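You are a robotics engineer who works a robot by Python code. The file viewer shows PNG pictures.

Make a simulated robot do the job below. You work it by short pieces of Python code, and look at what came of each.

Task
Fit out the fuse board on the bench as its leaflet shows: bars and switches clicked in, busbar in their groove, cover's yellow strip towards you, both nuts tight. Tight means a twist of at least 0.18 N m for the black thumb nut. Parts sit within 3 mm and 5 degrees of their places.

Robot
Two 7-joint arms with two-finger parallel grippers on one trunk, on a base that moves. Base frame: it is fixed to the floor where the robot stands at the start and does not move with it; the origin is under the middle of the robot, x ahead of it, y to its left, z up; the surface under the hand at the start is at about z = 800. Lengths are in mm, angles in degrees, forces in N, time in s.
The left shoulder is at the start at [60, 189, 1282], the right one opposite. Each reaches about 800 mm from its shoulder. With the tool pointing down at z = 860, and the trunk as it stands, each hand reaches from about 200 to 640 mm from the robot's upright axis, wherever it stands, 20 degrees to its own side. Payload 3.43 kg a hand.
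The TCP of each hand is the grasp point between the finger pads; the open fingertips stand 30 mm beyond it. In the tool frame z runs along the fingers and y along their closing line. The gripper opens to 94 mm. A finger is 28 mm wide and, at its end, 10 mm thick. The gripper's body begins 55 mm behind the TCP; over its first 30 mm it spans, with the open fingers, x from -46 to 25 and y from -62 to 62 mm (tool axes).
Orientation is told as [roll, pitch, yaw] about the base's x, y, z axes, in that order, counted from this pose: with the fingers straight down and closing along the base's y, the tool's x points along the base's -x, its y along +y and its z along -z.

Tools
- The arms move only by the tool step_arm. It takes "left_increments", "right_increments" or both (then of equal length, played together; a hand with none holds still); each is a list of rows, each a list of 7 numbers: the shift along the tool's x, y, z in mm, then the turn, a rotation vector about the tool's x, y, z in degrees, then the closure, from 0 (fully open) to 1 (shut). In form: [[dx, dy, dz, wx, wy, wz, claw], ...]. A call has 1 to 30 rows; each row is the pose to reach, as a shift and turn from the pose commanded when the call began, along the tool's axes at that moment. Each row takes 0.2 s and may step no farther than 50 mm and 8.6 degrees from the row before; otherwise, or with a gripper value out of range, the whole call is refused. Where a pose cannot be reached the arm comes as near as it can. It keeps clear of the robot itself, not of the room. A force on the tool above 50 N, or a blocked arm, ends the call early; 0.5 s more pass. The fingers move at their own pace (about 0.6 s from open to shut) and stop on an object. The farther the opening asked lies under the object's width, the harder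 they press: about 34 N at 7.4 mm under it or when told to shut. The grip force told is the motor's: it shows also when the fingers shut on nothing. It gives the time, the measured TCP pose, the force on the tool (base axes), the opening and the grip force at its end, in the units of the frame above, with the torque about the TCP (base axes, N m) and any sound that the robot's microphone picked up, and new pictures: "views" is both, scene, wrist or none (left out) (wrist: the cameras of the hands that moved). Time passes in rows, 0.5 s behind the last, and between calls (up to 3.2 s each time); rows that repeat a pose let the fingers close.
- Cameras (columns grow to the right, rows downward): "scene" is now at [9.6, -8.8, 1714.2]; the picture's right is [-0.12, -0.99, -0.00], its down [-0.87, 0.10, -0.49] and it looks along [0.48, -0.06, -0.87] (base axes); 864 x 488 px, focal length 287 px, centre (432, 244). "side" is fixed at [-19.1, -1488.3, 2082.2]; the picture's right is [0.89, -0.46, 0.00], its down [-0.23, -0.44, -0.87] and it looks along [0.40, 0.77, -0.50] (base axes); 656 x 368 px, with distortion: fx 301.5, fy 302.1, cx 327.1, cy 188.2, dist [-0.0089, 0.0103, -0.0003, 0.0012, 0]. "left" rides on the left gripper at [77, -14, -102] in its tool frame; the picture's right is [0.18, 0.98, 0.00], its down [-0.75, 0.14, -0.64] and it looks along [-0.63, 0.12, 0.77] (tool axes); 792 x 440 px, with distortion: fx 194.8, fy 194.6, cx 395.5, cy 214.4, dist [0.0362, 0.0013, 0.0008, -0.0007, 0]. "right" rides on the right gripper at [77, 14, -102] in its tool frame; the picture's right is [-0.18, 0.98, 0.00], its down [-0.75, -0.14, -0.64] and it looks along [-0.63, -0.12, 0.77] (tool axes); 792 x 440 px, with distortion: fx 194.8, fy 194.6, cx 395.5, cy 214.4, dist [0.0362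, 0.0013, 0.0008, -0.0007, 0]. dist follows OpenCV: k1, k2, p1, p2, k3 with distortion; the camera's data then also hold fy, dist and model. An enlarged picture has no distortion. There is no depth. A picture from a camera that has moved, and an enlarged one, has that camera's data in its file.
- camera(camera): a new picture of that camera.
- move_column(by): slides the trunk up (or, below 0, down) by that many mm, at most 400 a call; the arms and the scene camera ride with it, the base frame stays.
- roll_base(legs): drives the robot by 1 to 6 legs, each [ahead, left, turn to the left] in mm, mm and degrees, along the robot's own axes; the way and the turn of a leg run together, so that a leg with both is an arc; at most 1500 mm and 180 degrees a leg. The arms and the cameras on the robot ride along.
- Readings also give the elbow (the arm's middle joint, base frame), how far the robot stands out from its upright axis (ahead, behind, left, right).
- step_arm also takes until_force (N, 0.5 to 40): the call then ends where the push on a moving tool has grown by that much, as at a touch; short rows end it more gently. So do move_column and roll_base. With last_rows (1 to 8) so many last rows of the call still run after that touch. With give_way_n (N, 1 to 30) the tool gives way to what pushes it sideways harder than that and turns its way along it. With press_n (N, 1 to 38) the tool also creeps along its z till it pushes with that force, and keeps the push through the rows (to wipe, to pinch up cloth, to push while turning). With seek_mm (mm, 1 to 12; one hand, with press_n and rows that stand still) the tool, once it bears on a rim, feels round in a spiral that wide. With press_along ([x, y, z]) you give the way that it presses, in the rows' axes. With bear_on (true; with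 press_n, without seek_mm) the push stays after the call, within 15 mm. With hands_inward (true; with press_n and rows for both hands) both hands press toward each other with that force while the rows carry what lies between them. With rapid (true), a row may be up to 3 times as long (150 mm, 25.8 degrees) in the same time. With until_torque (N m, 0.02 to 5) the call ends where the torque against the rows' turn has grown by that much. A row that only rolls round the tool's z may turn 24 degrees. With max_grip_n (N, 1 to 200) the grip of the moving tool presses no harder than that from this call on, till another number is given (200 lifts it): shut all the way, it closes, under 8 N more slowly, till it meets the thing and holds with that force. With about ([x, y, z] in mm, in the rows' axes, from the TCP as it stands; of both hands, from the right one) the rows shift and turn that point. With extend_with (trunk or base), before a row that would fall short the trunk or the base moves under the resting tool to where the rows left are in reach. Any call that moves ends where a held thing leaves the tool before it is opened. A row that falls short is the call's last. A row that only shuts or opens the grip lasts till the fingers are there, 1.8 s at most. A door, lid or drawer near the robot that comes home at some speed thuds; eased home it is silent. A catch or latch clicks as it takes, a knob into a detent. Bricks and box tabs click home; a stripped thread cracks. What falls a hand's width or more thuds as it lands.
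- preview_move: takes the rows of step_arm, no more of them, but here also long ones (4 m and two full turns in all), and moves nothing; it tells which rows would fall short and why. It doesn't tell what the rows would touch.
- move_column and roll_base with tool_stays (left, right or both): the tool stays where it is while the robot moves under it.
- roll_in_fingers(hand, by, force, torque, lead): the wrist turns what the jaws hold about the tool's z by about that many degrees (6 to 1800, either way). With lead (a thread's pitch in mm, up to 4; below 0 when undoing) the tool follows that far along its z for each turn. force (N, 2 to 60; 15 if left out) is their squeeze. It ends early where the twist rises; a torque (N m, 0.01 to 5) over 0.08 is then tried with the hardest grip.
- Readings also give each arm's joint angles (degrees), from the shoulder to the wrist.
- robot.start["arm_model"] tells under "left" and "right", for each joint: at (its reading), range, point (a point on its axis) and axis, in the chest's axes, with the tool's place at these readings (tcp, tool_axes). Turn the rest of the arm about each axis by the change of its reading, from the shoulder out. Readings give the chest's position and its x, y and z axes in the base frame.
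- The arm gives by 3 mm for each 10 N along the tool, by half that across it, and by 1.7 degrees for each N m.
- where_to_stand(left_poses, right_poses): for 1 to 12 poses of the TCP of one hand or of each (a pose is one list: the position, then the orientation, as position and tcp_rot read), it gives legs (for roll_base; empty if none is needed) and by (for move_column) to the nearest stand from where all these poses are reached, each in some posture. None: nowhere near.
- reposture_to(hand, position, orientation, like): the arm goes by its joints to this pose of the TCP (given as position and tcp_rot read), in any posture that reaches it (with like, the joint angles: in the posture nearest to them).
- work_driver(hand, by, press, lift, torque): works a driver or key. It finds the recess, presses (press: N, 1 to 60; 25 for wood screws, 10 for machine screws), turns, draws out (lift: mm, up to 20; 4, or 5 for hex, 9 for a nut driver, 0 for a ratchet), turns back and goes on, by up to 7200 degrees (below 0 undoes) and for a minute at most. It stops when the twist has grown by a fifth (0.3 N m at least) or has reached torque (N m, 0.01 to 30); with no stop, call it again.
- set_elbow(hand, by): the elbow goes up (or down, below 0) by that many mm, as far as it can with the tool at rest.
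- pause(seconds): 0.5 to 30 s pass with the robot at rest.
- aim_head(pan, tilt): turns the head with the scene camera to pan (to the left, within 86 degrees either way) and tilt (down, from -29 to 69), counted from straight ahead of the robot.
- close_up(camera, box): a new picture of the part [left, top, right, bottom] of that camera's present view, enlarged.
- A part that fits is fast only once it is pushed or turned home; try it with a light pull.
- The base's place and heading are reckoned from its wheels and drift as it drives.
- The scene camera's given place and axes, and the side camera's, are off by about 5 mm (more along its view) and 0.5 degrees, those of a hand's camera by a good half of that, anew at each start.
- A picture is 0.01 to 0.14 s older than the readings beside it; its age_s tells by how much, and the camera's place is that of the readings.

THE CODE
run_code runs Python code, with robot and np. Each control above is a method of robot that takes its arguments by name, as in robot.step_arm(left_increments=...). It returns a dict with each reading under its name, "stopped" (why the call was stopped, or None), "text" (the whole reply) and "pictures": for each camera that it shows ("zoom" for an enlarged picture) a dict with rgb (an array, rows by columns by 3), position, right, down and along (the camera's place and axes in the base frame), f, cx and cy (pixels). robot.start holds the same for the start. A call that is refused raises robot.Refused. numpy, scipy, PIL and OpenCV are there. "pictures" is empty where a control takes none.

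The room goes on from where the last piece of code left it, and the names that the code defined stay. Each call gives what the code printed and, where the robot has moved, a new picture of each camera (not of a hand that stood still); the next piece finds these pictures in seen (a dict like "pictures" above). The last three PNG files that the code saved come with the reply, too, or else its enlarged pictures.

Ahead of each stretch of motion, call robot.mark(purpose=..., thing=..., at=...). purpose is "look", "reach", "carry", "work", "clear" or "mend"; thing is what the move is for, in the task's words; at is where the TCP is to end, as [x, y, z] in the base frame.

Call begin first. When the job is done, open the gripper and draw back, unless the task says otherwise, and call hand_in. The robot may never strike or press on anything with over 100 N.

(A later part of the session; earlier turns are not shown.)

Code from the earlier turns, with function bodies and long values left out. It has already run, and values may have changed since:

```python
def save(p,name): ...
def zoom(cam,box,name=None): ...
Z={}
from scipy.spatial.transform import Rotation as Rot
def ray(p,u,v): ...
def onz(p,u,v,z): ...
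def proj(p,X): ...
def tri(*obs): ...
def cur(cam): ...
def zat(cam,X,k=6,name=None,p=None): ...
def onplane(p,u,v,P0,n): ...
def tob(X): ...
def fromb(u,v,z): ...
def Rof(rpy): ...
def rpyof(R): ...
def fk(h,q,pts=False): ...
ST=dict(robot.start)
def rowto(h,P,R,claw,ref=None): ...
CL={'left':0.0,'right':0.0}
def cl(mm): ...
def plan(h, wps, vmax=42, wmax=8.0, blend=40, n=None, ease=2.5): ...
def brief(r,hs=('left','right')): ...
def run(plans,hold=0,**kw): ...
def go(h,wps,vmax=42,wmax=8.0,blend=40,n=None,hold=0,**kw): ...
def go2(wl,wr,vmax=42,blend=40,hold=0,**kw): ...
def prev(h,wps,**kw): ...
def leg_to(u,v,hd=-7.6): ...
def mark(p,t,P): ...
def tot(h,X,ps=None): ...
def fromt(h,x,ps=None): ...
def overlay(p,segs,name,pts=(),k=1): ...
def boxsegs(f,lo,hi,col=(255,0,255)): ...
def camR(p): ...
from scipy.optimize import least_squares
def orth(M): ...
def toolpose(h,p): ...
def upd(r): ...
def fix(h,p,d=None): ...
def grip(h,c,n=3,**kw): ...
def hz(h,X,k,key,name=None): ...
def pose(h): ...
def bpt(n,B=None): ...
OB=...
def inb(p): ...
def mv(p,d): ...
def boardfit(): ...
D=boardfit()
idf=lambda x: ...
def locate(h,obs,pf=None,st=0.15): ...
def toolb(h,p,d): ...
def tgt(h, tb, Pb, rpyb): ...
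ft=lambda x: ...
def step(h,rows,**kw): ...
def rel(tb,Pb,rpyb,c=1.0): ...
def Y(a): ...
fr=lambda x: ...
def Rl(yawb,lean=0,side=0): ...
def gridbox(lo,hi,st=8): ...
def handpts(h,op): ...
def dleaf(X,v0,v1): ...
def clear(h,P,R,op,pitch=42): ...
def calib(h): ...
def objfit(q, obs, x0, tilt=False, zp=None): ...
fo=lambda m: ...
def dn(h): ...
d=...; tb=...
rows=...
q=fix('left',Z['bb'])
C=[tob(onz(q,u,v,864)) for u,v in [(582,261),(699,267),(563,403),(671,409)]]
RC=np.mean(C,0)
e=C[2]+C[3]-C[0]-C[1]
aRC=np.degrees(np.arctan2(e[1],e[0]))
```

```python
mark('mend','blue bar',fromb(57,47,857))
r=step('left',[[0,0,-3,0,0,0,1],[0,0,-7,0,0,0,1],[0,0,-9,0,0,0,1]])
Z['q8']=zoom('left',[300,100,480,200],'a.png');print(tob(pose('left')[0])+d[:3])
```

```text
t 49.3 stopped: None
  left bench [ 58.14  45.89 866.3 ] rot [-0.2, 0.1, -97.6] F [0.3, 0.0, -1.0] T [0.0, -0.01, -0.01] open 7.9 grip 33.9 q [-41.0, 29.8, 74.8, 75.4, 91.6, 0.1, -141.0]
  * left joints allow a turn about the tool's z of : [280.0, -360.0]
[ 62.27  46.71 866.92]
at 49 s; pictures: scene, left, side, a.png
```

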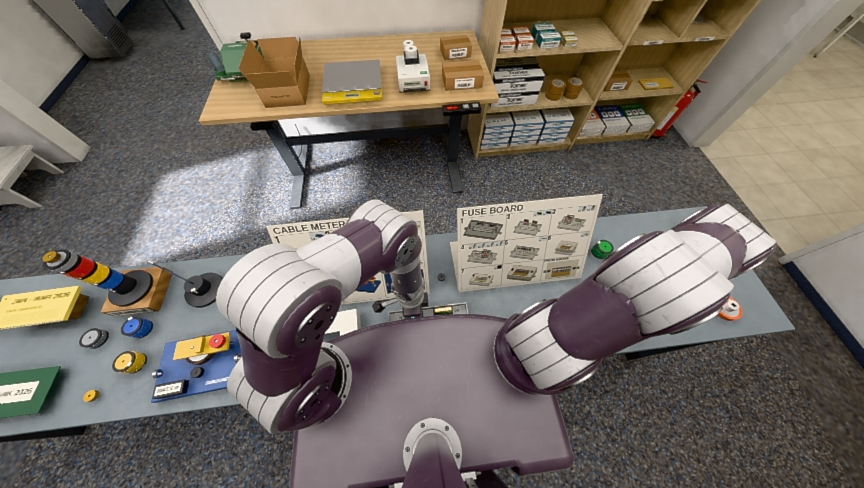

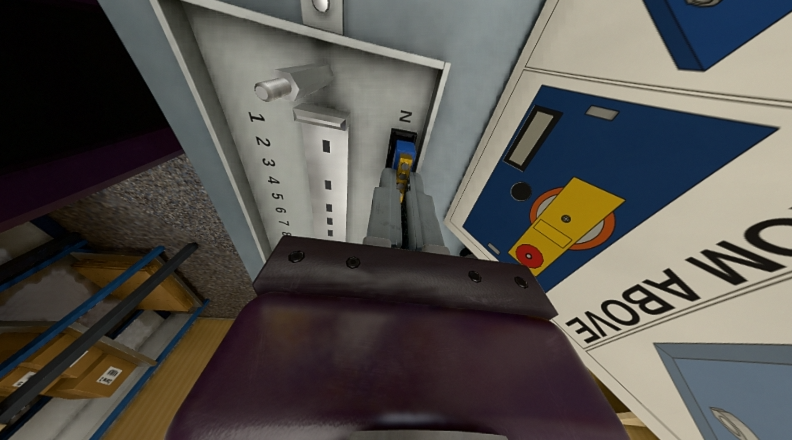

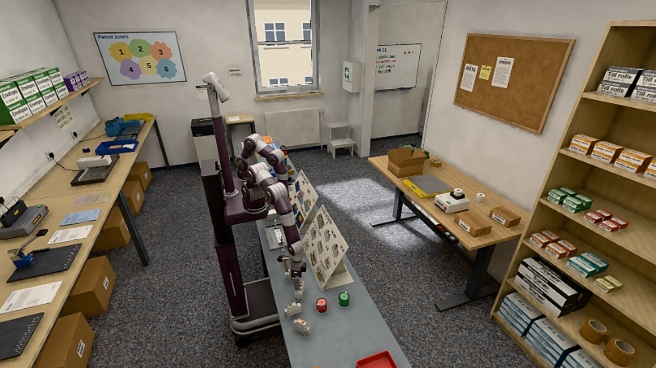

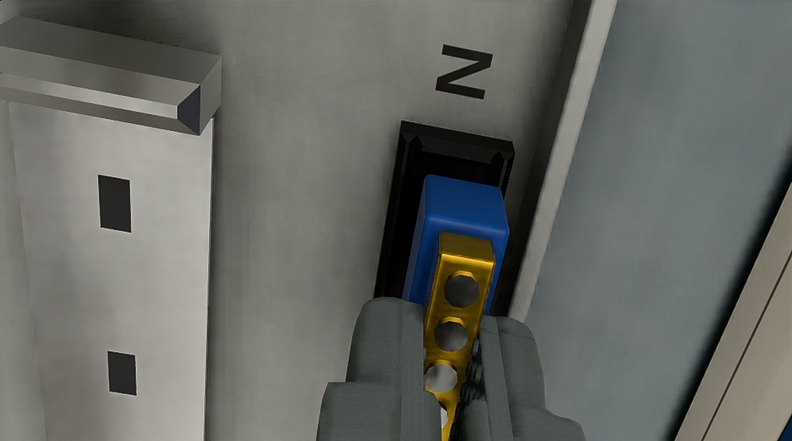

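```python
d7,tb7=locate('left',[('q7',dict(NFLb=(409,97),NRLb=(526,119),NRLt=(528,135),m1=(108.5,183.5),m2=(117,357.5)))])
d,tb=locate('left',[('q8',dict(NFLb=(402,120),NRLb=(513,141),NRLt=(515,155),m1=(114.5,203.5),m2=(122,373)))])
q=mv(inb(fix('left',Z['q8'])),d)
xb=objfit(q,[((20,0,30.3),(461.5,290.5)),((12,0,30.3),(450.5,336.5)),((4,0,30.3),(440.5,379)),((27,7,0),(425,173)),((27,-7,0),(501,187))],[61,47,812,90],tilt=True,zp=(803.8+tb[0][2]-tb7[0][2],0.5))
t7=tb7[0]
rows=[rel(tb,[t7[0]+.2,t7[1],t7[2]+z],[0,0,-90.1]) for z in (8,6,4,2,0,-2,-4,-6,-8,-9)]
r=step('left',rows,until_force=22)
Z['q9']=zoom('left',[300,110,480,210],'a.png');print(tob(pose('left')[0])+d[:3])
```

```text
delta [ 6.28  0.85 -0.79  0.02  0.   -0.36] rms 1.06 max 3.08
tool in board [ 61.35  46.06 856.47] [ -0.25   0.14 -90.4 ]
delta [ 4.65  1.6  -0.45 -0.   -0.   -0.31] rms 0.75 max 2.09
tool in board [ 62.9   45.82 866.46] [ -0.17   0.04 -90.4 ]
fit [ 62.64  46.58 813.88  89.66   0.33   0.63] sd [0.35 0.21 0.47 0.68 0.44 0.37] rms 0.35
t 51.9 stopped: stopped in row 10 (left hand): the force on the tool changed by as much as was asked; the commanded pose now lies on the row's line, as far along as the tool got
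  left bench [ 56.52  47.49 857.8 ] rot [-0.2, -0.1, -97.1] F [0.8, -1.7, 1.4] T [-0.03, 0.02, -0.02] open 7.9 grip 34.1 q [-41.0, 30.8, 77.4, 71.8, 91.1, 0.2, -139.8]
  * left joints allow a turn about the tool's z of : [280.0, -360.0]
  * heard : snap
  * stopped in row 10 (left hand) : the force on the tool changed by as much as was asked; the commanded pose now lies on the row's line, as far along as the tool got
[ 61.04  48.32 856.3 ]
at 52 s; pictures: scene, left, side, a.png
```

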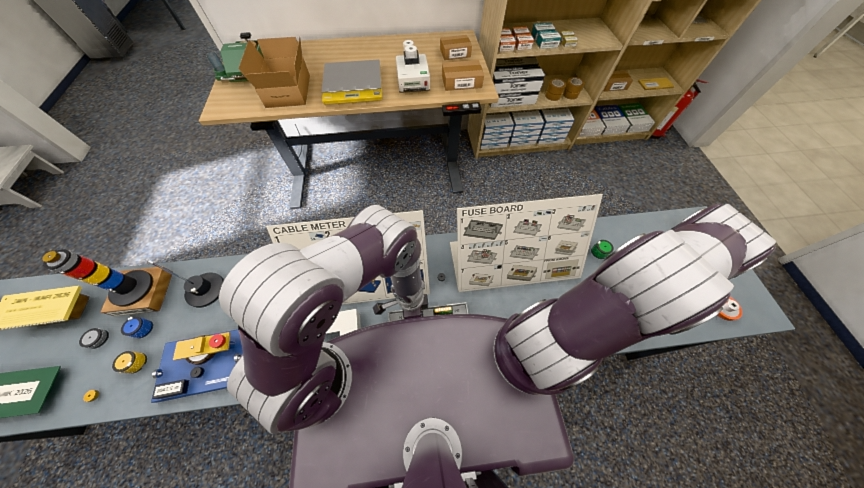

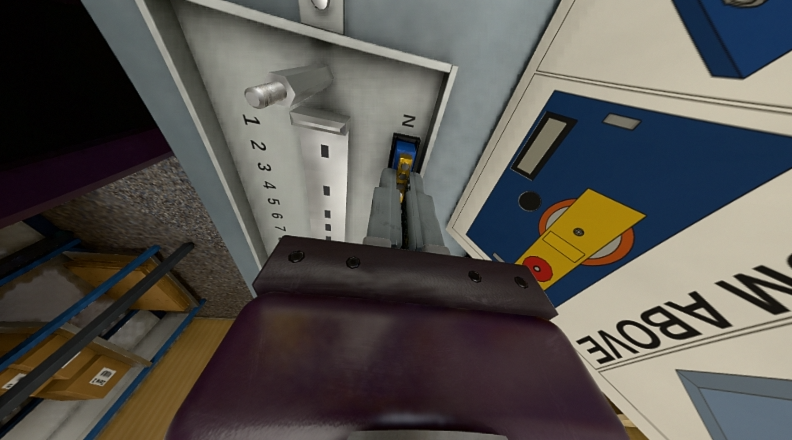

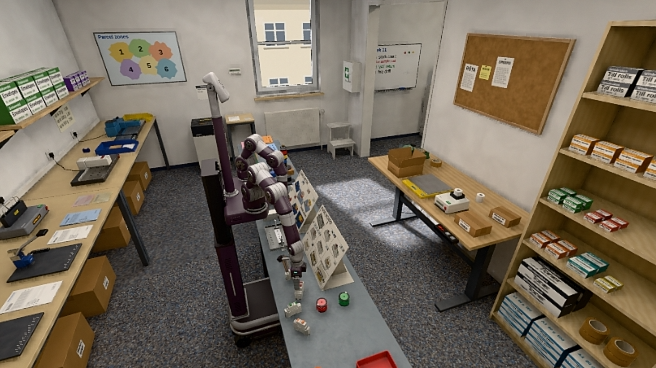

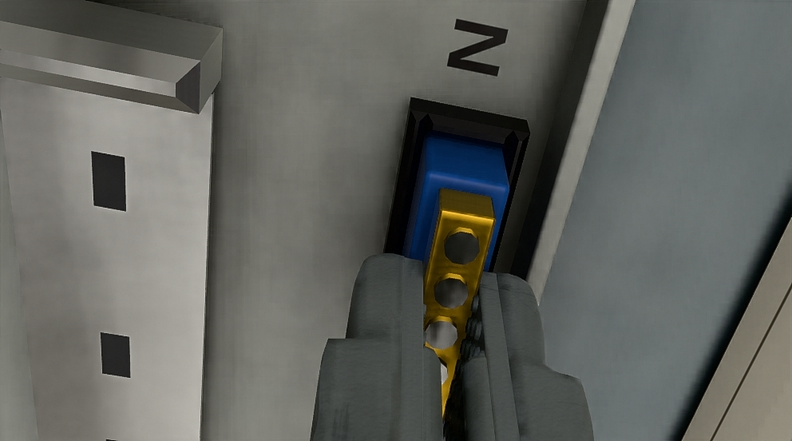

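```python
mark('work','blue bar',fromb(57,47,858))
r=step('left',[[0,0,-0.7,0,0,0,1],[0,0,-1.5,0,0,0,1],[0,0,-1.5,0,0,0,1],[0,0,-1.5,0,0,0,1]])
```

```text
t 52.7 stopped: None
  left bench [ 56.52  47.49 857.8 ] rot [-0.1, -0.1, -97.1] F [1.8, -3.2, -2.0] T [0.02, 0.02, 0.03] open 7.9 grip 34.7 q [-41.0, 30.4, 78.0, 71.4, 91.0, 0.2, -139.7]
  * left_mean force : [1.55, -3.54, -2.4]
  * right_mean force : [-0.19, -0.16, -0.07]
  * left joints allow a turn about the tool's z of : [280.0, -360.0]
at 53 s; pictures: scene, side
```

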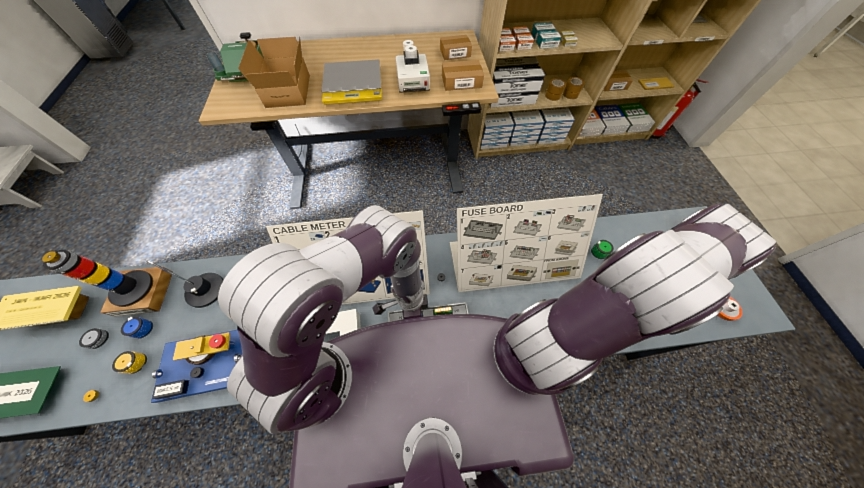

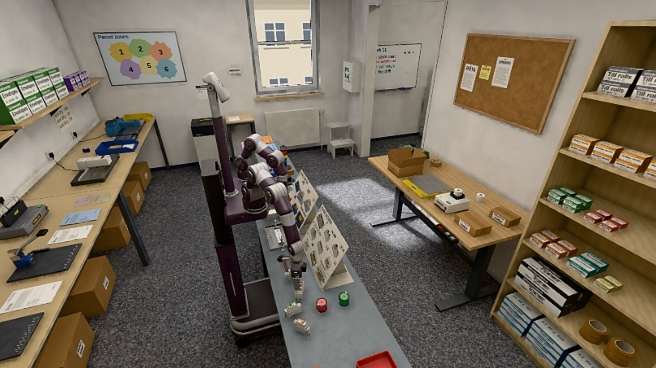

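```python
r=step('left',[[-0.4,0.2,-0.8,0,0,0,1],[-0.4,0.2,-0.8,0,0,0,1]])
```

```text
t 53.2 stopped: None
  left bench [ 56.52  47.49 857.8 ] rot [-0.2, -0.1, -97.1] F [1.2, -4.1, -5.9] T [-0.09, -0.03, -0.02] open 7.9 grip 34.1 q [-41.0, 30.3, 78.0, 71.5, 91.0, 0.2, -139.7]
  * left joints allow a turn about the tool's z of : [280.0, -360.0]
at 53 s; pictures: scene, side
```

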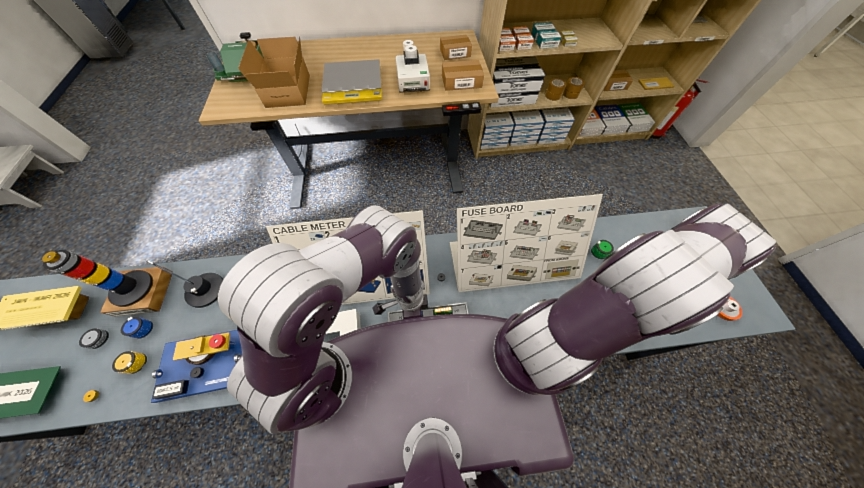

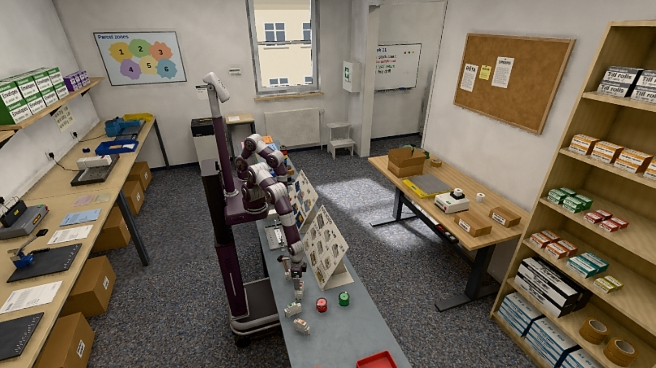

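```python
P=pose('left')[0]
CL['left']=cl(24)
w=[(P+[0,0,100],None,cl(30)),(fromb(90,300,965),),(fromb(125,500,965),Y(aRC-90),cl(68)),(fromb(RC[0],RC[1],960),),(fromb(RC[0],RC[1],918),)]
cmin=min(min(v for k,v in clear('left',P_,R_,68).items()) for P_,R_,c in plan('left',w));print(cmin)
if prev('left',w) and cmin>20:
    mark('clear','blue bar',P+[0,0,60])
    r=step('left',[[0,0,1.8,0,0,0,cl(24)],[0,0,1.8,0,0,0,cl(24)]])
    mark('reach','blue RCD switch',fromb(RC[0],RC[1],878))
    r=go('left',w)
    hz('left',fromb(RC[0],RC[1],850),3.5,'r1','a.png')
    Z['bd3']=zat('side',[417,60,830],9,'b.png')
```

```text
35
20 rows: every row is in reach
t 53.9 stopped: None
  left bench [ 55.13  48.01 856.8 ] rot [-0.2, 0.0, -97.1] F [-0.4, 0.6, -0.7] T [0.01, 0.02, -0.03] open 23.9 grip 0.2 q [-41.1, 30.7, 77.8, 71.5, 91.0, 0.2, -139.6]
  * left joints allow a turn about the tool's z of : [280.0, -360.0]
t 59.1 stopped: None
  left bench [252.12 566.32 915.7 ] rot [0.0, -0.4, -88.9] F [0.7, 0.4, 1.1] T [-0.01, 0.01, -0.03] open 67.4 grip 0.0 q [41.8, 88.5, -17.8, 68.1, 0.5, 41.3, -123.9]
  * left joints allow a turn about the tool's z of : [50.0, -290.0]
at 59 s; pictures: scene, left, side, a.png, b.png
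```

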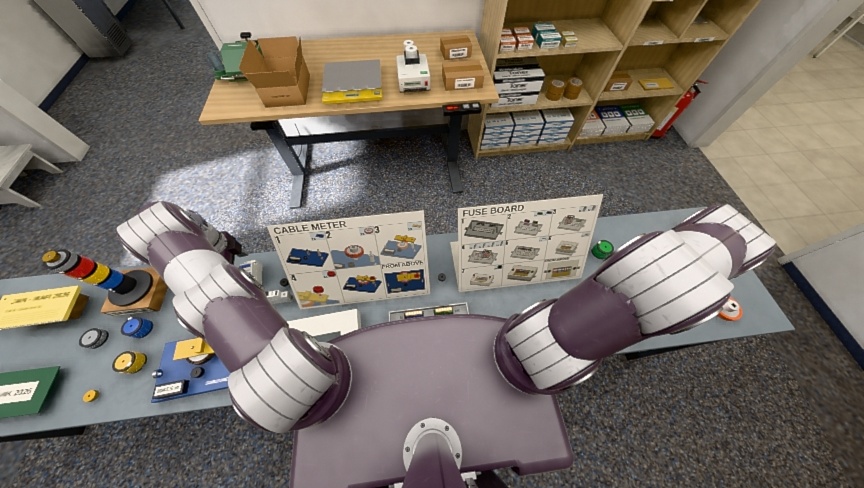

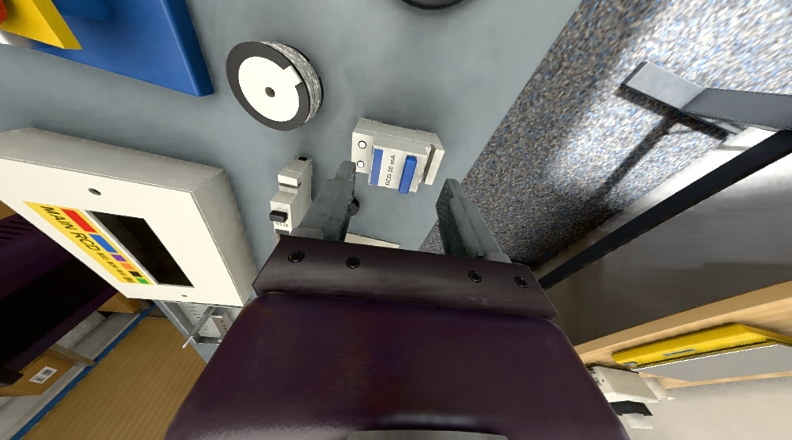

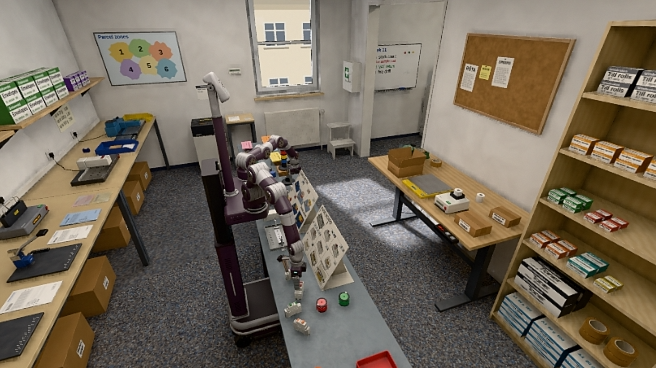

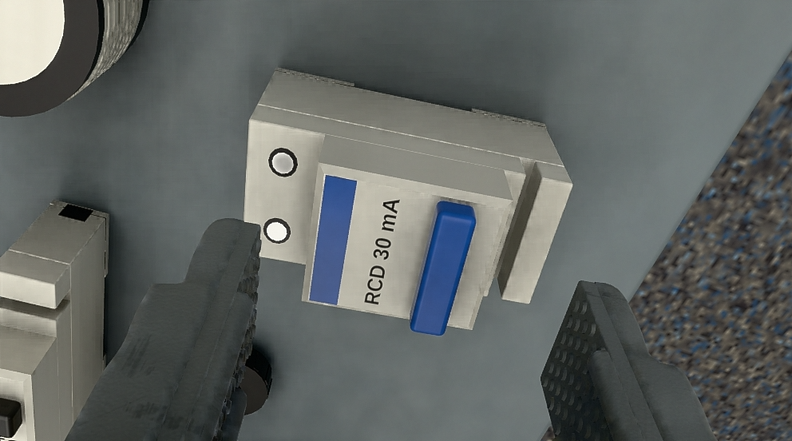

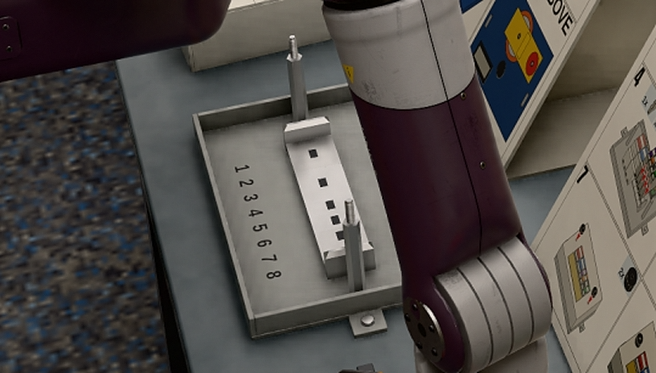

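```python
hz('right',fromb(4,-506,860),3,'m1b','a.png')
SP=dict(L=41.,W=18.,zs=45.,zn=64.,sl=18.,sx=31.5,sy=9.)
def spt(n,S=None,W=None):
    S=S or SP;w=W or S['W'];k=n[0];su=1 if n[1]=='R' else -1;sv={'L':1,'R':-1,'C':0}[n[2]]
    return np.array({'b':(su*S['L'],sv*w,0),'s':(su*S['L'],sv*w,S['zs']),'n':(su*22.5,sv*w,S['zn']),'k':(su*22.5,sv*w,S['zs']),'l':(su*S['sl'],sv*w,0),'w':(S['sx'],sv*S['sy'],S['zs']+.2)}[k],float)
SO=[(inb(fix('right',Z['m1'])),dict(bFL=(274,138),bRL=(505,97),sFL=(254,188),sRL=(529,142),sFR=(287,289),nFL=(307,203),nRL=(473,177),nFR=(335,314),nRR=(480,293),wRL=(499.5,177.5),wRR=(502,234.5),lFL=(339,125),lRL=(440,108)),[4,-506,800,67]),
(inb(fix('left',Z['r1'])),dict(bRR=(275,67),bFR=(545,124),sRR=(249,120),sFR=(573,183),sFL=(530,304),nRR=(318,163),nFR=(514,200),nRL=(303,301),nFL=(472,330),wRR=(283,162),wRL=(276,231),lRR=(355,84),lFR=(472,109)),[251,567,800,189]),
(inb(fix('left',Z['bb'])),dict(nRL=(582,261),nRR=(699,267),nFL=(563,403),nFR=(671,409),sRL=(584,179),sRR=(700,185),sFL=(549,434),sFR=(651,439),bRL=(566,146),bRR=(673,152),wRL=(607.5,212),wRR=(666.5,215)),[251,567,800,189])]
ks=list(SP)
def res(x):
    S=dict(zip(ks,x));R=[]
    for i,(q,o,_) in enumerate(SO):
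        y=x[7+4*i:][:4]
        for n,uv in o.items(): R+=list(proj(q,y[:3]+Rot.from_euler('z',y[3],degrees=True).apply(spt(n,S)))-uv)
    return np.array(R)
s=least_squares(res,np.r_[[SP[k] for k in ks],np.concatenate([a[2] for a in SO])],loss='soft_l1');print(dict(zip(ks,s.x.round(2))),s.x[7:].reshape(-1,4),np.sqrt(np.mean(s.fun**2)))
SP.update(zip(ks,s.x));XM=s.x[7:11];XR=s.x[11:15]
for h,k in(('right','m1'),('right','m1b'),('left','r1')): toolb(h,Z[k],np.zeros(6));print(tob(pose(h)[0]))
print([Z[k][a] for k in('m1','m1b') for a in('cx','cy')])
```

```text
{'L': np.float64(41.04), 'W': np.float64(18.13), 'zs': np.float64(46.26), 'zn': np.float64(65.02), 'sl': np.float64(17.94), 'sx': np.float64(32.16), 'sy': np.float64(9.37)} [[   7.5  -505.45  801.08   66.19]
 [ 249.15  567.62  799.88  188.19]
 [ 250.96  566.87  798.18  188.45]] 0.6687538198053162
tool in board [   3.64 -508.9   921.18] [  0.48  -0.   -22.47]
[   3.33 -507.35  920.4 ]
tool in board [   3.83 -507.32  920.  ] [  0.44   0.07 -22.44]
[   3.33 -507.35  920.4 ]
tool in board [252.47 565.63 915.67] [ -0.03  -0.2  -81.54]
[252.29 565.97 915.68]
[388.4, 372.3, 392.8, 368.0]
at 59 s; pictures: a.png
```

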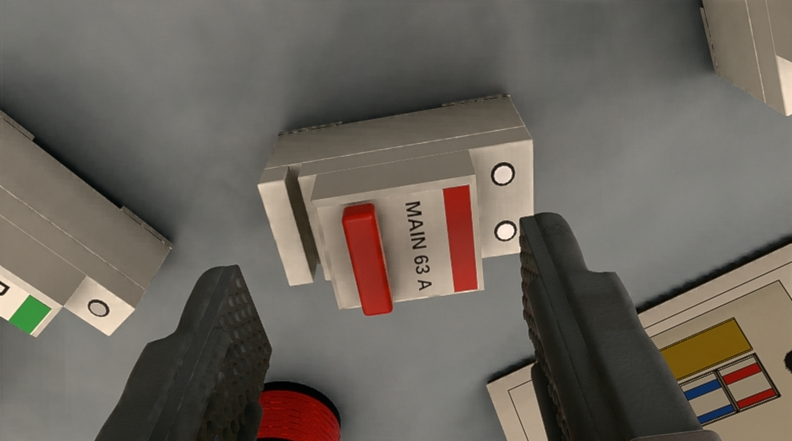

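```python
tb=toolb('right',Z['m1'],np.zeros(6))
T,R=tgt('right',tb,XM[:3]+[0,0,79.5],[0,0,XM[3]-90])
mark('reach','red main switch',T)
r=go('right',[(T+[0,0,24],R,cl(62)),(T,)],vmax=15,blend=8)
r=grip('right',1.0,1)
Z['m2']=zoom('right',[310,135,490,235],'a.png')
P=pose('right')[0]
w=[(P+[0,0,100],),(fromb(70,-330,985),Y(-55)),(fromb(70,-130,985),Y(-85)),(fromb(-3.5,52,982),Y(-89.7)),(fromb(-3.5,53,925),)]
prev('right',w)
```

```text
tool in board [   3.64 -508.9   921.18] [  0.48  -0.   -22.47]
t 60.7 stopped: None
  right bench [   6.83 -505.64  880.  ] rot [-0.1, 0.1, -31.4] F [1.3, 0.3, 0.1] T [-0.03, 0.0, 0.01] open 62.3 grip 0.1 q [67.8, 41.7, 60.0, 60.1, -0.1, 18.3, -43.6]
  * right joints allow a turn about the tool's z of : [210.0, -120.0]
t 61.7 stopped: None
  right bench [   6.92 -504.01  880.  ] rot [-0.2, 0.0, -31.4] F [-0.4, -0.3, 2.7] T [0.01, 0.06, 0.0] open 44.8 grip 34.0 q [67.8, 41.5, 60.1, 60.3, -0.2, 17.9, -43.6]
  * left_mean force : [-0.16, -0.21, -0.1]
  * right_mean force : [0.01, 0.16, 0.89]
  * right joints allow a turn about the tool's z of : [210.0, -120.0]
20 rows: right hand would fall short: row 18, 19, 20 (row 18: the arm would meet the robot's body; short by 8.0 mm and 0.0 degrees; the last pose is in reach with the trunk moved by -300.0 mm; with extend_with the robot looks for a place from which the rows are in reach)
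at 62 s; pictures: scene, right, side, a.png
```

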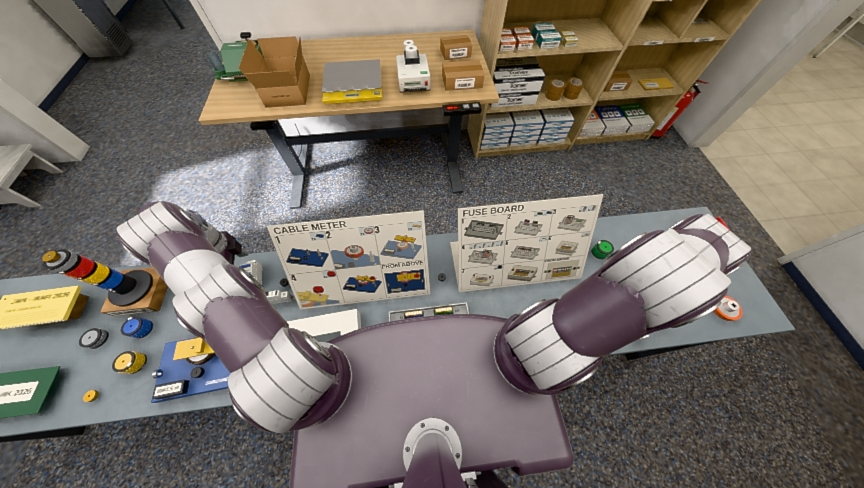

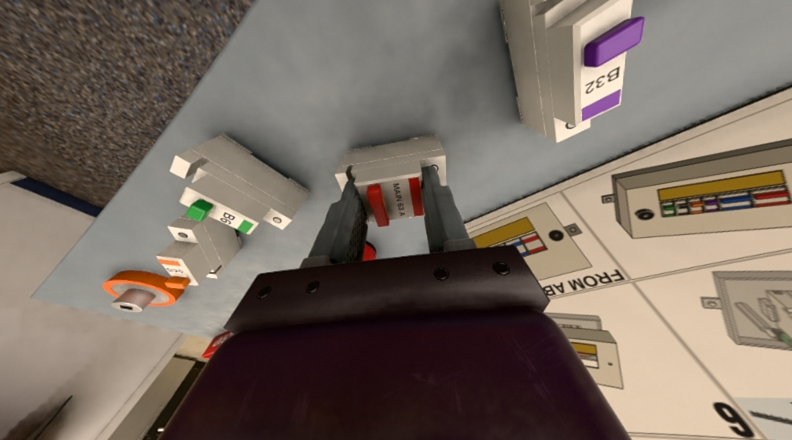

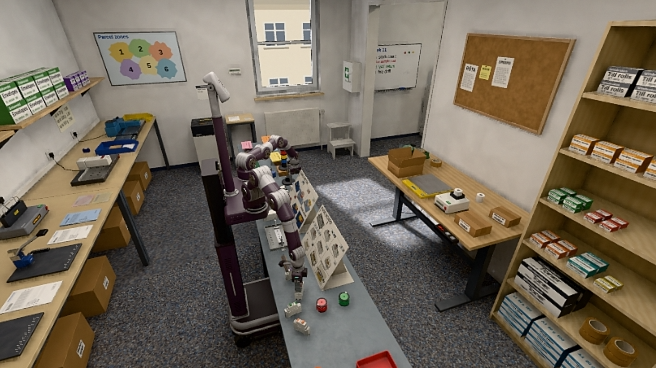

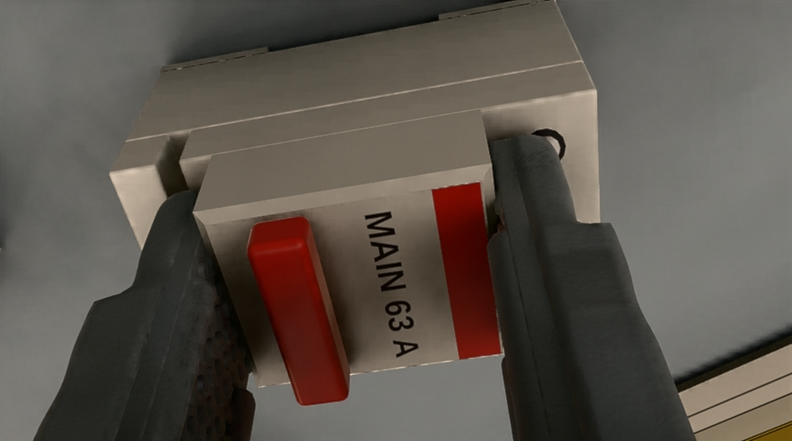

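```python
def swfit(h,k,o,x0,d=np.zeros(6),W=None,tilt=False):
    q=mv(inb(fix(h,Z[k])),d);x=objfit(q,[(spt(n,W=W),uv) for n,uv in o.items()],x0,tilt=tilt)
    tb=toolb(h,Z[k],d);Ro=Rot.from_euler('xyz',[x[4],x[5],x[3]] if tilt else [0,0,x[3]],degrees=True).as_matrix()
    g=((x[:3]-tb[0])@tb[1],tb[1].T@Ro);print('in tool',g[0],g[1].round(4).tolist());return x,g
oM=dict(bFL=(162,66),sFL=(110,173),sRL=(597,89),nFL=(193,211),nRL=(492,164),nFR=(259,388),nRR=(502,355),lFL=(268,47),lRL=(439,15),kFL=(212,155),kRL=(482,109))
x,gM=swfit('right','m2',oM,XM);x,gMt=swfit('right','m2',oM,XM,tilt=True)
tb=toolb('left',Z['r1'],np.zeros(6))
T,R=tgt('left',tb,XR[:3]+[0,0.7,79.5],[0,0,XR[3]-270])
mark('reach','blue RCD switch',T)
r=go('left',[(T+[0,0,24],R,cl(62)),(T,)],vmax=15,blend=8)
r=grip('left',1.0,1)
Z['r2']=zoom('left',[305,130,495,235],'a.png')
```

```text
fit [   5.62 -504.    800.45   65.91] sd [0.1  0.09 0.21 0.1 ] rms 2.26
tool in board [   5.79 -503.72  879.93] [ -0.19   0.17 -23.73]
in tool [-0.18 -0.06 79.48] [[-0.0063, 1.0, 0.0029], [1.0, 0.0063, -0.0033], [-0.0033, 0.0029, -1.0]]
fit [   5.44 -504.11  800.25   65.83    0.26    0.2 ] sd [0.12 0.15 0.23 0.13 0.14 0.13] rms 2.19
tool in board [   5.79 -503.72  879.93] [ -0.19   0.17 -23.73]
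in tool [-0.06 -0.23 79.68] [[-0.0077, 1.0, -0.0017], [1.0, 0.0077, 0.0001], [0.0002, -0.0017, -1.0]]
tool in board [252.47 565.63 915.67] [ -0.03  -0.2  -81.54]
t 63.0 stopped: None
  left bench [248.56 567.26 880.  ] rot [-0.2, 0.1, -89.1] F [-0.5, 0.2, -0.3] T [-0.03, 0.03, 0.0] open 63.3 grip 0.1 q [42.1, 93.5, -16.6, 63.1, -0.1, 39.9, -123.7]
  * left joints allow a turn about the tool's z of : [40.0, -290.0]
t 64.0 stopped: None
  left bench [249.02 567.62 880.4 ] rot [-0.3, 0.0, -89.0] F [-0.3, -0.4, 0.5] T [0.07, 0.04, 0.03] open 44.6 grip 33.8 q [42.1, 93.6, -16.6, 62.8, -0.1, 40.2, -123.7]
  * left_mean force : [0.05, 0.01, 0.48]
  * right_mean force : [0.31, -0.51, 1.7]
  * left joints allow a turn about the tool's z of : [40.0, -290.0]
at 64 s; pictures: scene, left, side, a.png
```

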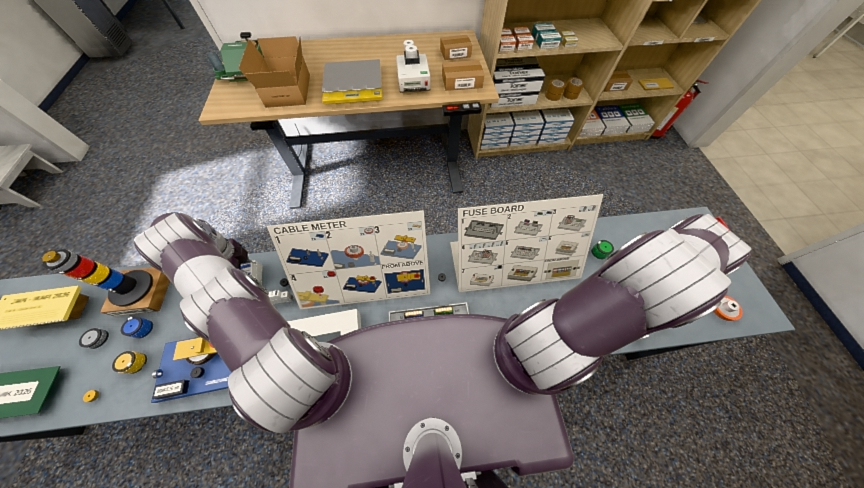

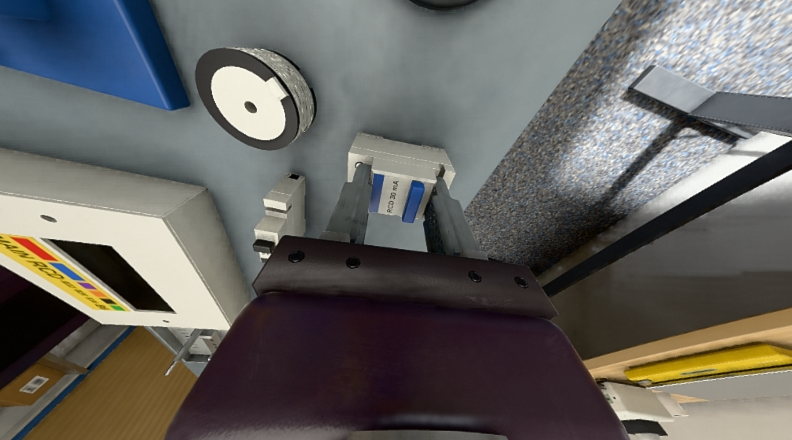

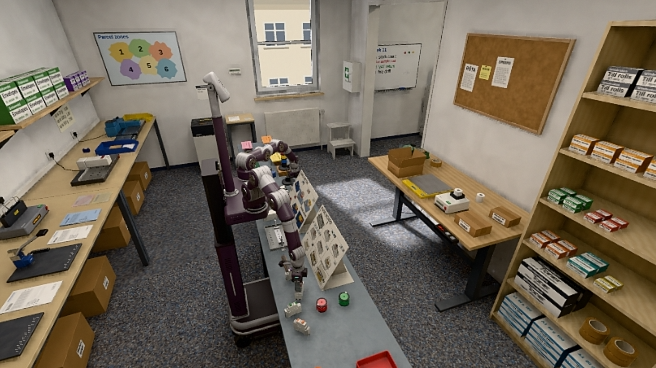

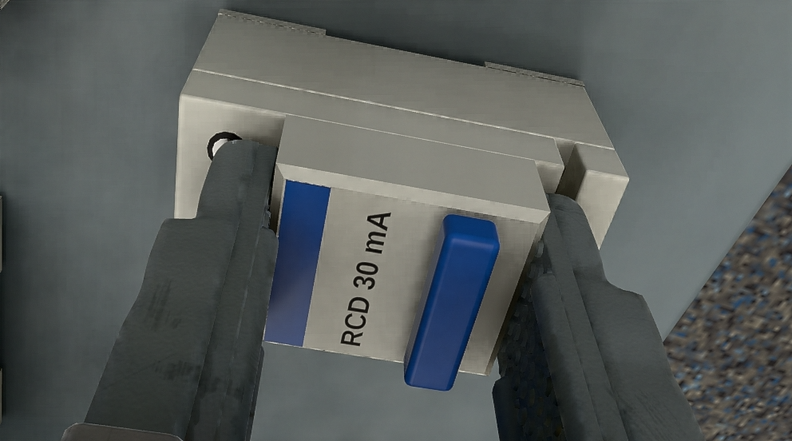

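```python
oR=dict(bRR=(220,9),bFR=(583,81),sRR=(180,96),sFR=(629,178),nRR=(276,163),nFR=(551,211),nFL=(487,376),nRL=(264,341),lRR=(326,30),lFR=(485,62),kRR=(285,115),kFR=(533,160))
SO+=[(inb(fix('right',Z['m2'])),oM,XM),(inb(fix('left',Z['r2'])),oR,XR)]
s=least_squares(res,np.r_[[SP[k] for k in ks],np.concatenate([a[2] for a in SO])],loss='soft_l1');print(dict(zip(ks,s.x.round(2).tolist())),s.x[7:].reshape(-1,4),np.sqrt(np.mean(s.fun**2)));print(s.fun[-46:].round(1))
SP.update(zip(ks,s.x))
x,gM=swfit('right','m2',oM,XM);x,gR=swfit('left','r2',oR,XR)
Pl=pose('left')[0];Pr=pose('right')[0]
wl=[(Pl+[0,0,100],),(fromb(150,530,985),Y(-20)),(fromb(105,460,985),Y(45))]
wr=[(Pr+[0,0,100],),(fromb(70,-330,985),Y(-55)),(fromb(72,-130,985),Y(-80)),(fromb(46,120,982),Y(-89.7))]
c=[min(min(v for k,v in clear(h,P_,R_,82).items()) for P_,R_,_ in plan(h,w)) for h,w in(('left',wl),('right',wr))];print(c)
if prev('left',wl) and prev('right',wr):
    mark('carry','red main switch',fromb(-3,55,885))
    r=go2(wl,wr,vmax=40)
    if not r['stopped']:
        r=upd(robot.roll_base(legs=[leg_to(-246,-46,ST['robot x, y, heading'][2])]));brief(r)
        print(tob([*ST['robot x, y, heading'][:2],0]),ST['robot x, y, heading'])
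```

```text
{'L': 41.03, 'W': 18.21, 'zs': 46.6, 'zn': 65.19, 'sl': 18.02, 'sx': 32.22, 'sy': 9.38} [[   7.62 -505.52  800.59   66.18]
 [ 249.21  567.47  799.38  188.19]
 [ 251.1   566.97  797.47  188.44]
 [   5.6  -503.75  800.62   66.18]
 [ 248.68  567.31  799.37  188.34]] 1.5085049694635033
[  1.9   0.5  -1.9  -0.8   0.6   0.3  -0.4   0.8  -1.3  -0.2  -1.1  -0.1  10.4  -0.7   0.9   0.1   1.4   0.5   0.4  -0.5  -1.5   0.1   0.9   0.9  -0.3  -0.
  -0.5  -0.9   1.   -0.3  -0.4   0.5  -1.9   0.7   1.4  -0.2 -10.1  -0.6   0.2   0.6  -0.1  -0.2   1.4  -0.3   0.2  -0. ]
fit [   5.73 -504.07  800.11   65.92] sd [0.1  0.09 0.21 0.1 ] rms 2.21
tool in board [   5.79 -503.72  879.93] [ -0.19   0.17 -23.73]
in tool [-0.31 -0.08 79.81] [[-0.0062, 1.0, 0.0029], [1.0, 0.0062, -0.0033], [-0.0033, 0.0029, -1.0]]
fit [248.92 567.18 798.96 188.56] sd [0.07 0.11 0.22 0.1 ] rms 2.05
tool in board [248.61 567.53 880.67] [ -0.15   0.07 -81.51]
in tool [-0.49  0.46 81.7 ] [[-0.0012, -1.0, 0.0013], [-1.0, 0.0012, -0.0026], [0.0026, -0.0013, -1.0]]
[56, 74]
20 rows: every row is in reach
20 rows: every row is in reach
t 69.7 stopped: None
  left bench [104.68 462.31 985.  ] rot [-0.4, -0.1, 37.0] F [0.1, -0.6, -1.1] T [-0.01, -0.01, 0.0] open 44.6 grip 34.0 q [45.2, 59.2, -16.6, 129.2, 2.3, 8.1, -3.1]
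  right bench [ 46.04 118.43 983.4 ] rot [0.2, 0.0, -97.2] F [-1.0, -0.3, -1.5] T [-0.01, -0.02, -0.02] open 44.8 grip 33.2 q [-56.9, 16.8, 60.4, 83.4, -0.4, 19.3, 147.1]
  * left joints allow a turn about the tool's z of : [170.0, -180.0]
  * right joints allow a turn about the tool's z of : [20.0, -50.0]
t 71.4 stopped: None
  left bench [ 55.08 391.73 985.1 ] rot [-0.4, -0.1, 37.0] F [0.7, 1.2, -1.0] T [0.01, 0.02, 0.02] open 44.6 grip 34.7 q [45.2, 59.3, -16.7, 129.0, 2.4, 8.2, -3.3]
  right bench [ -3.13  49.92 983.5 ] rot [0.2, 0.1, -97.2] F [-0.2, 0.3, -1.2] T [-0.02, 0.01, 0.0] open 44.8 grip 33.6 q [-56.9, 16.9, 60.3, 83.2, -0.4, 19.3, 147.2]
[-244.36  -44.51    0.  ] [168.4, 60.2, -7.4]
at 71 s; pictures: scene, right, left, side
```

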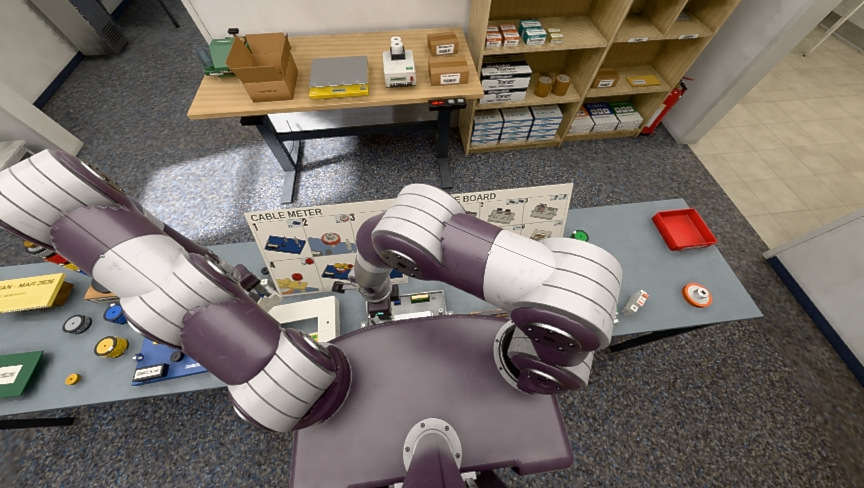

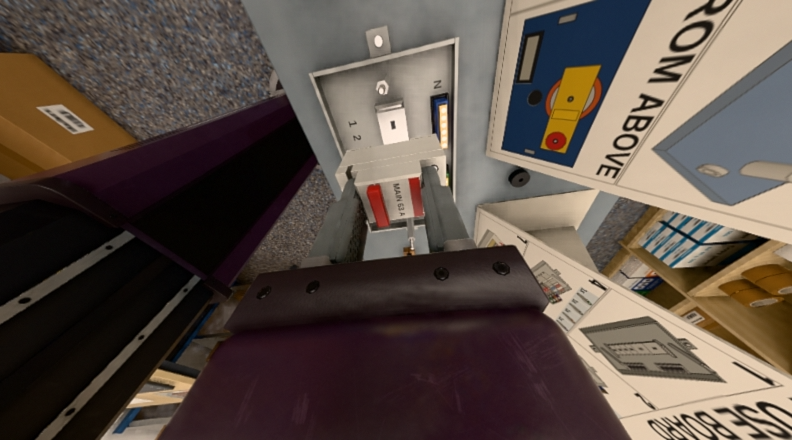

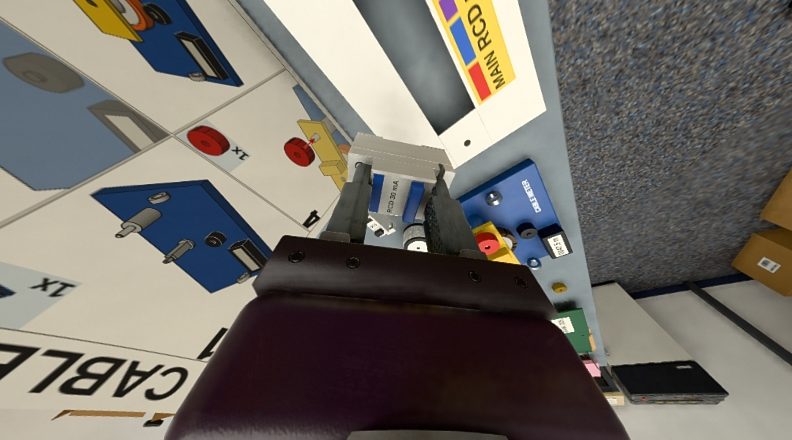

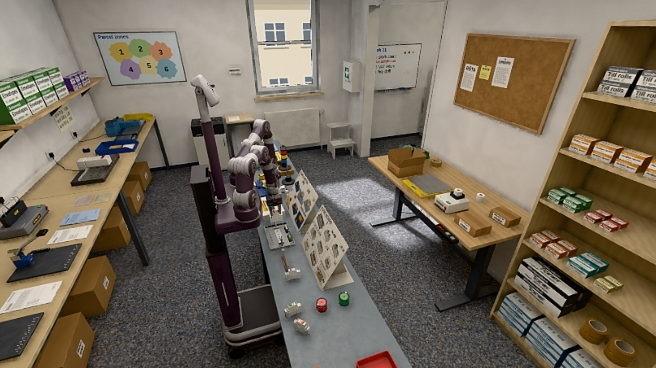

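```python
oM.pop('nFR');oR.pop('nFL')
x,gM=swfit('right','m2',oM,XM);x,gR=swfit('left','r2',oR,XR)
Z['m3']=zoom('right',[280,20,490,160],'a.png')
Z['m3b']=zoom('right',[310,135,490,235],'b.png')
Z['nm1']=zoom('right',[440,130,620,230],'c.png')
```

```text
fit [   5.7  -504.12  800.06   65.81] sd [0.1  0.09 0.23 0.11] rms 2.23
tool in board [   5.79 -503.72  879.93] [ -0.19   0.17 -23.73]
in tool [-0.31 -0.14 79.87] [[-0.008, 1.0, 0.0029], [1.0, 0.0081, -0.0033], [-0.0033, 0.0029, -1.0]]
fit [248.97 567.21 798.94 188.67] sd [0.07 0.12 0.25 0.11] rms 2.04
tool in board [248.61 567.53 880.67] [ -0.15   0.07 -81.51]
in tool [-0.47  0.52 81.72] [[-0.0031, -1.0, 0.0013], [-1.0, 0.0031, -0.0026], [0.0025, -0.0013, -1.0]]
at 71 s; pictures: a.png, b.png, c.png
```

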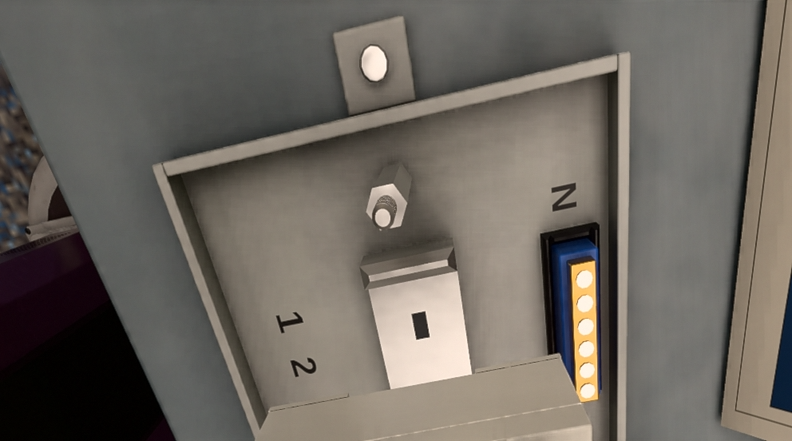

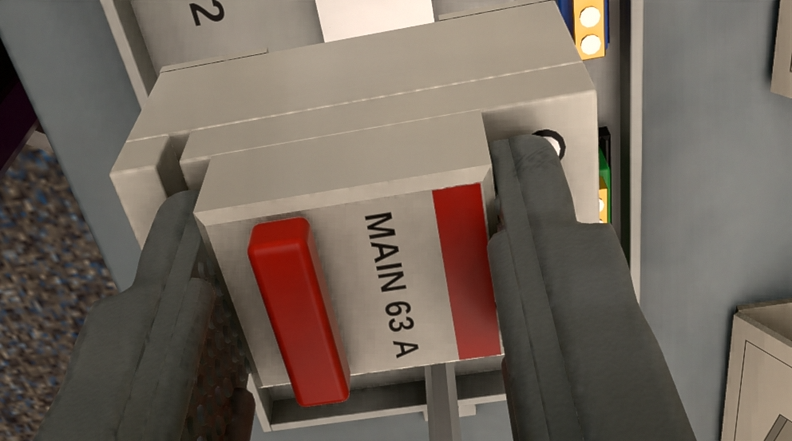

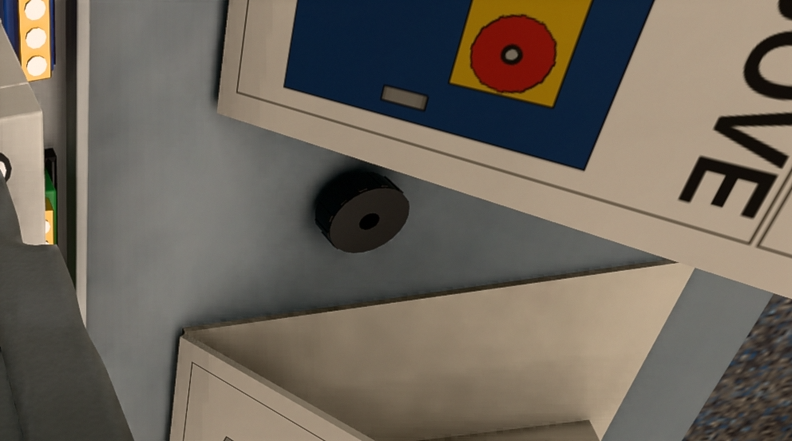

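```python
oM['nFR']=(259,388);oR['nFL']=(487,376);oM.pop('nRR');oR.pop('nRL')
x,gM=swfit('right','m2',oM,XM);x,gR=swfit('left','r2',oR,XR)
bpt0=bpt
def bpt(n,B=None):
    if n[0] in 'BG' and n[1].isdigit(): return np.array([61.1,(47 if n[0]=='B' else -47)+20-8*(int(n[1])-1),834.1])
    return bpt0(n,B)
OB['right3']=[('m3',dict(tL=(373.5,63),cRL=(630,52),cFL=(153,165),sL=(382.5,217),hL=(387,206),m1=(421,325),NFLb=(540,234),NRLt=(599,226))),('m3b',dict(cFR=(264,432)))]
OB['right3'][0][1].update(B1=(584,280),B6=(587.5,391))
d,tb=locate('right',OB['right3'])
def toolfor(g,Po,yaw=0):
    R=Rot.from_euler('z',yaw,degrees=True).as_matrix()@g[1].T; return np.array(Po,float)-R@g[0],rpyof(R)
q=mv(inb(fix('right',Z['m3'])),d);q1=mv(inb(fix('right',Z['p1c'])),D['right'])
print('stop top',tri((q,370,276),(q1,366,44)),tri((q,447,261),(q1,336,202)))
print('stop inner',tri((q,364,289),(q1,343,33)),tri((q,457,271),(q1,308,218)))
q=mv(inb(fix('right',Z['nm1'])),d);qs=mv(inb(Z['sm']),D['scene']);NM=tri((q,369,220.5),(qs,426,340))[0];print('nut mid',NM,[onz(q,u,v,NM[2])-NM for u,v in[(409,208),(329,232),(360,252)]])
Pb,rb=toolfor(gM,[0,55.9,838]);print(Pb,rb)
T,R=tgt('right',tb,Pb,rb)
r=go('right',[(T+[0,0,35],R),(T,)],vmax=25,blend=15)
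Z['m4']=zoom('right',[260,25,500,175],'a.png')
Z['m4s']=zat('scene',fromb(0,40,850),8,'b.png')
```

```text
fit [   5.6  -503.69  800.65   66.24] sd [0.1  0.1  0.23 0.11] rms 0.91
tool in board [   5.79 -503.72  879.93] [ -0.19   0.17 -23.73]
in tool [-0.04  0.21 79.27] [[-0.0005, 1.0, 0.0029], [1.0, 0.0005, -0.0033], [-0.0033, 0.0029, -1.0]]
fit [248.63 567.35 799.46 188.28] sd [0.08 0.11 0.24 0.11] rms 0.74
tool in board [248.61 567.53 880.67] [ -0.15   0.07 -81.51]
in tool [-0.28  0.2  81.21] [[0.0037, -1.0, 0.0013], [-1.0, -0.0037, -0.0026], [0.0026, -0.0013, -1.0]]
delta [ 4.62 -0.49 -0.96  0.09 -0.11 -0.13] rms 0.51 max 1.26
tool in board [  0.49  48.62 983.27] [  0.33   0.14 -89.68]
stop top (array([-14.42,  79.55, 822.47]), [0.18458300863612007, 0.18458300863612104]) (array([ 14.51,  79.55, 824.17]), [0.14171653440559553, 0.14171653440558338])
stop inner (array([-17.64,  75.18, 820.03]), [0.16023142679361402, 0.1602314267936228]) (array([ 17.36,  75.06, 820.72]), [0.045186379180121486, 0.045186379180116726])
nut mid [179.66 -58.48 811.98] [array([12.13,  2.94,  0.  ]), array([-13.52,  -2.2 ,   0.  ]), array([ -0.92, -12.94,   0.  ])]
[  0.05  55.71 917.27] [ -0.19   0.17 -89.97]
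t 72.9 stopped: None
  right bench [ -4.17  55.44 916.5 ] rot [-0.4, -0.2, -97.3] F [-0.1, 0.2, -1.8] T [0.02, 0.0, -0.01] open 44.8 grip 34.0 q [-57.2, 30.5, 61.3, 74.0, 1.3, 14.3, 145.9]
  * right joints allow a turn about the tool's z of : [20.0, -320.0]
at 73 s; pictures: scene, right, side, a.png, b.png
```

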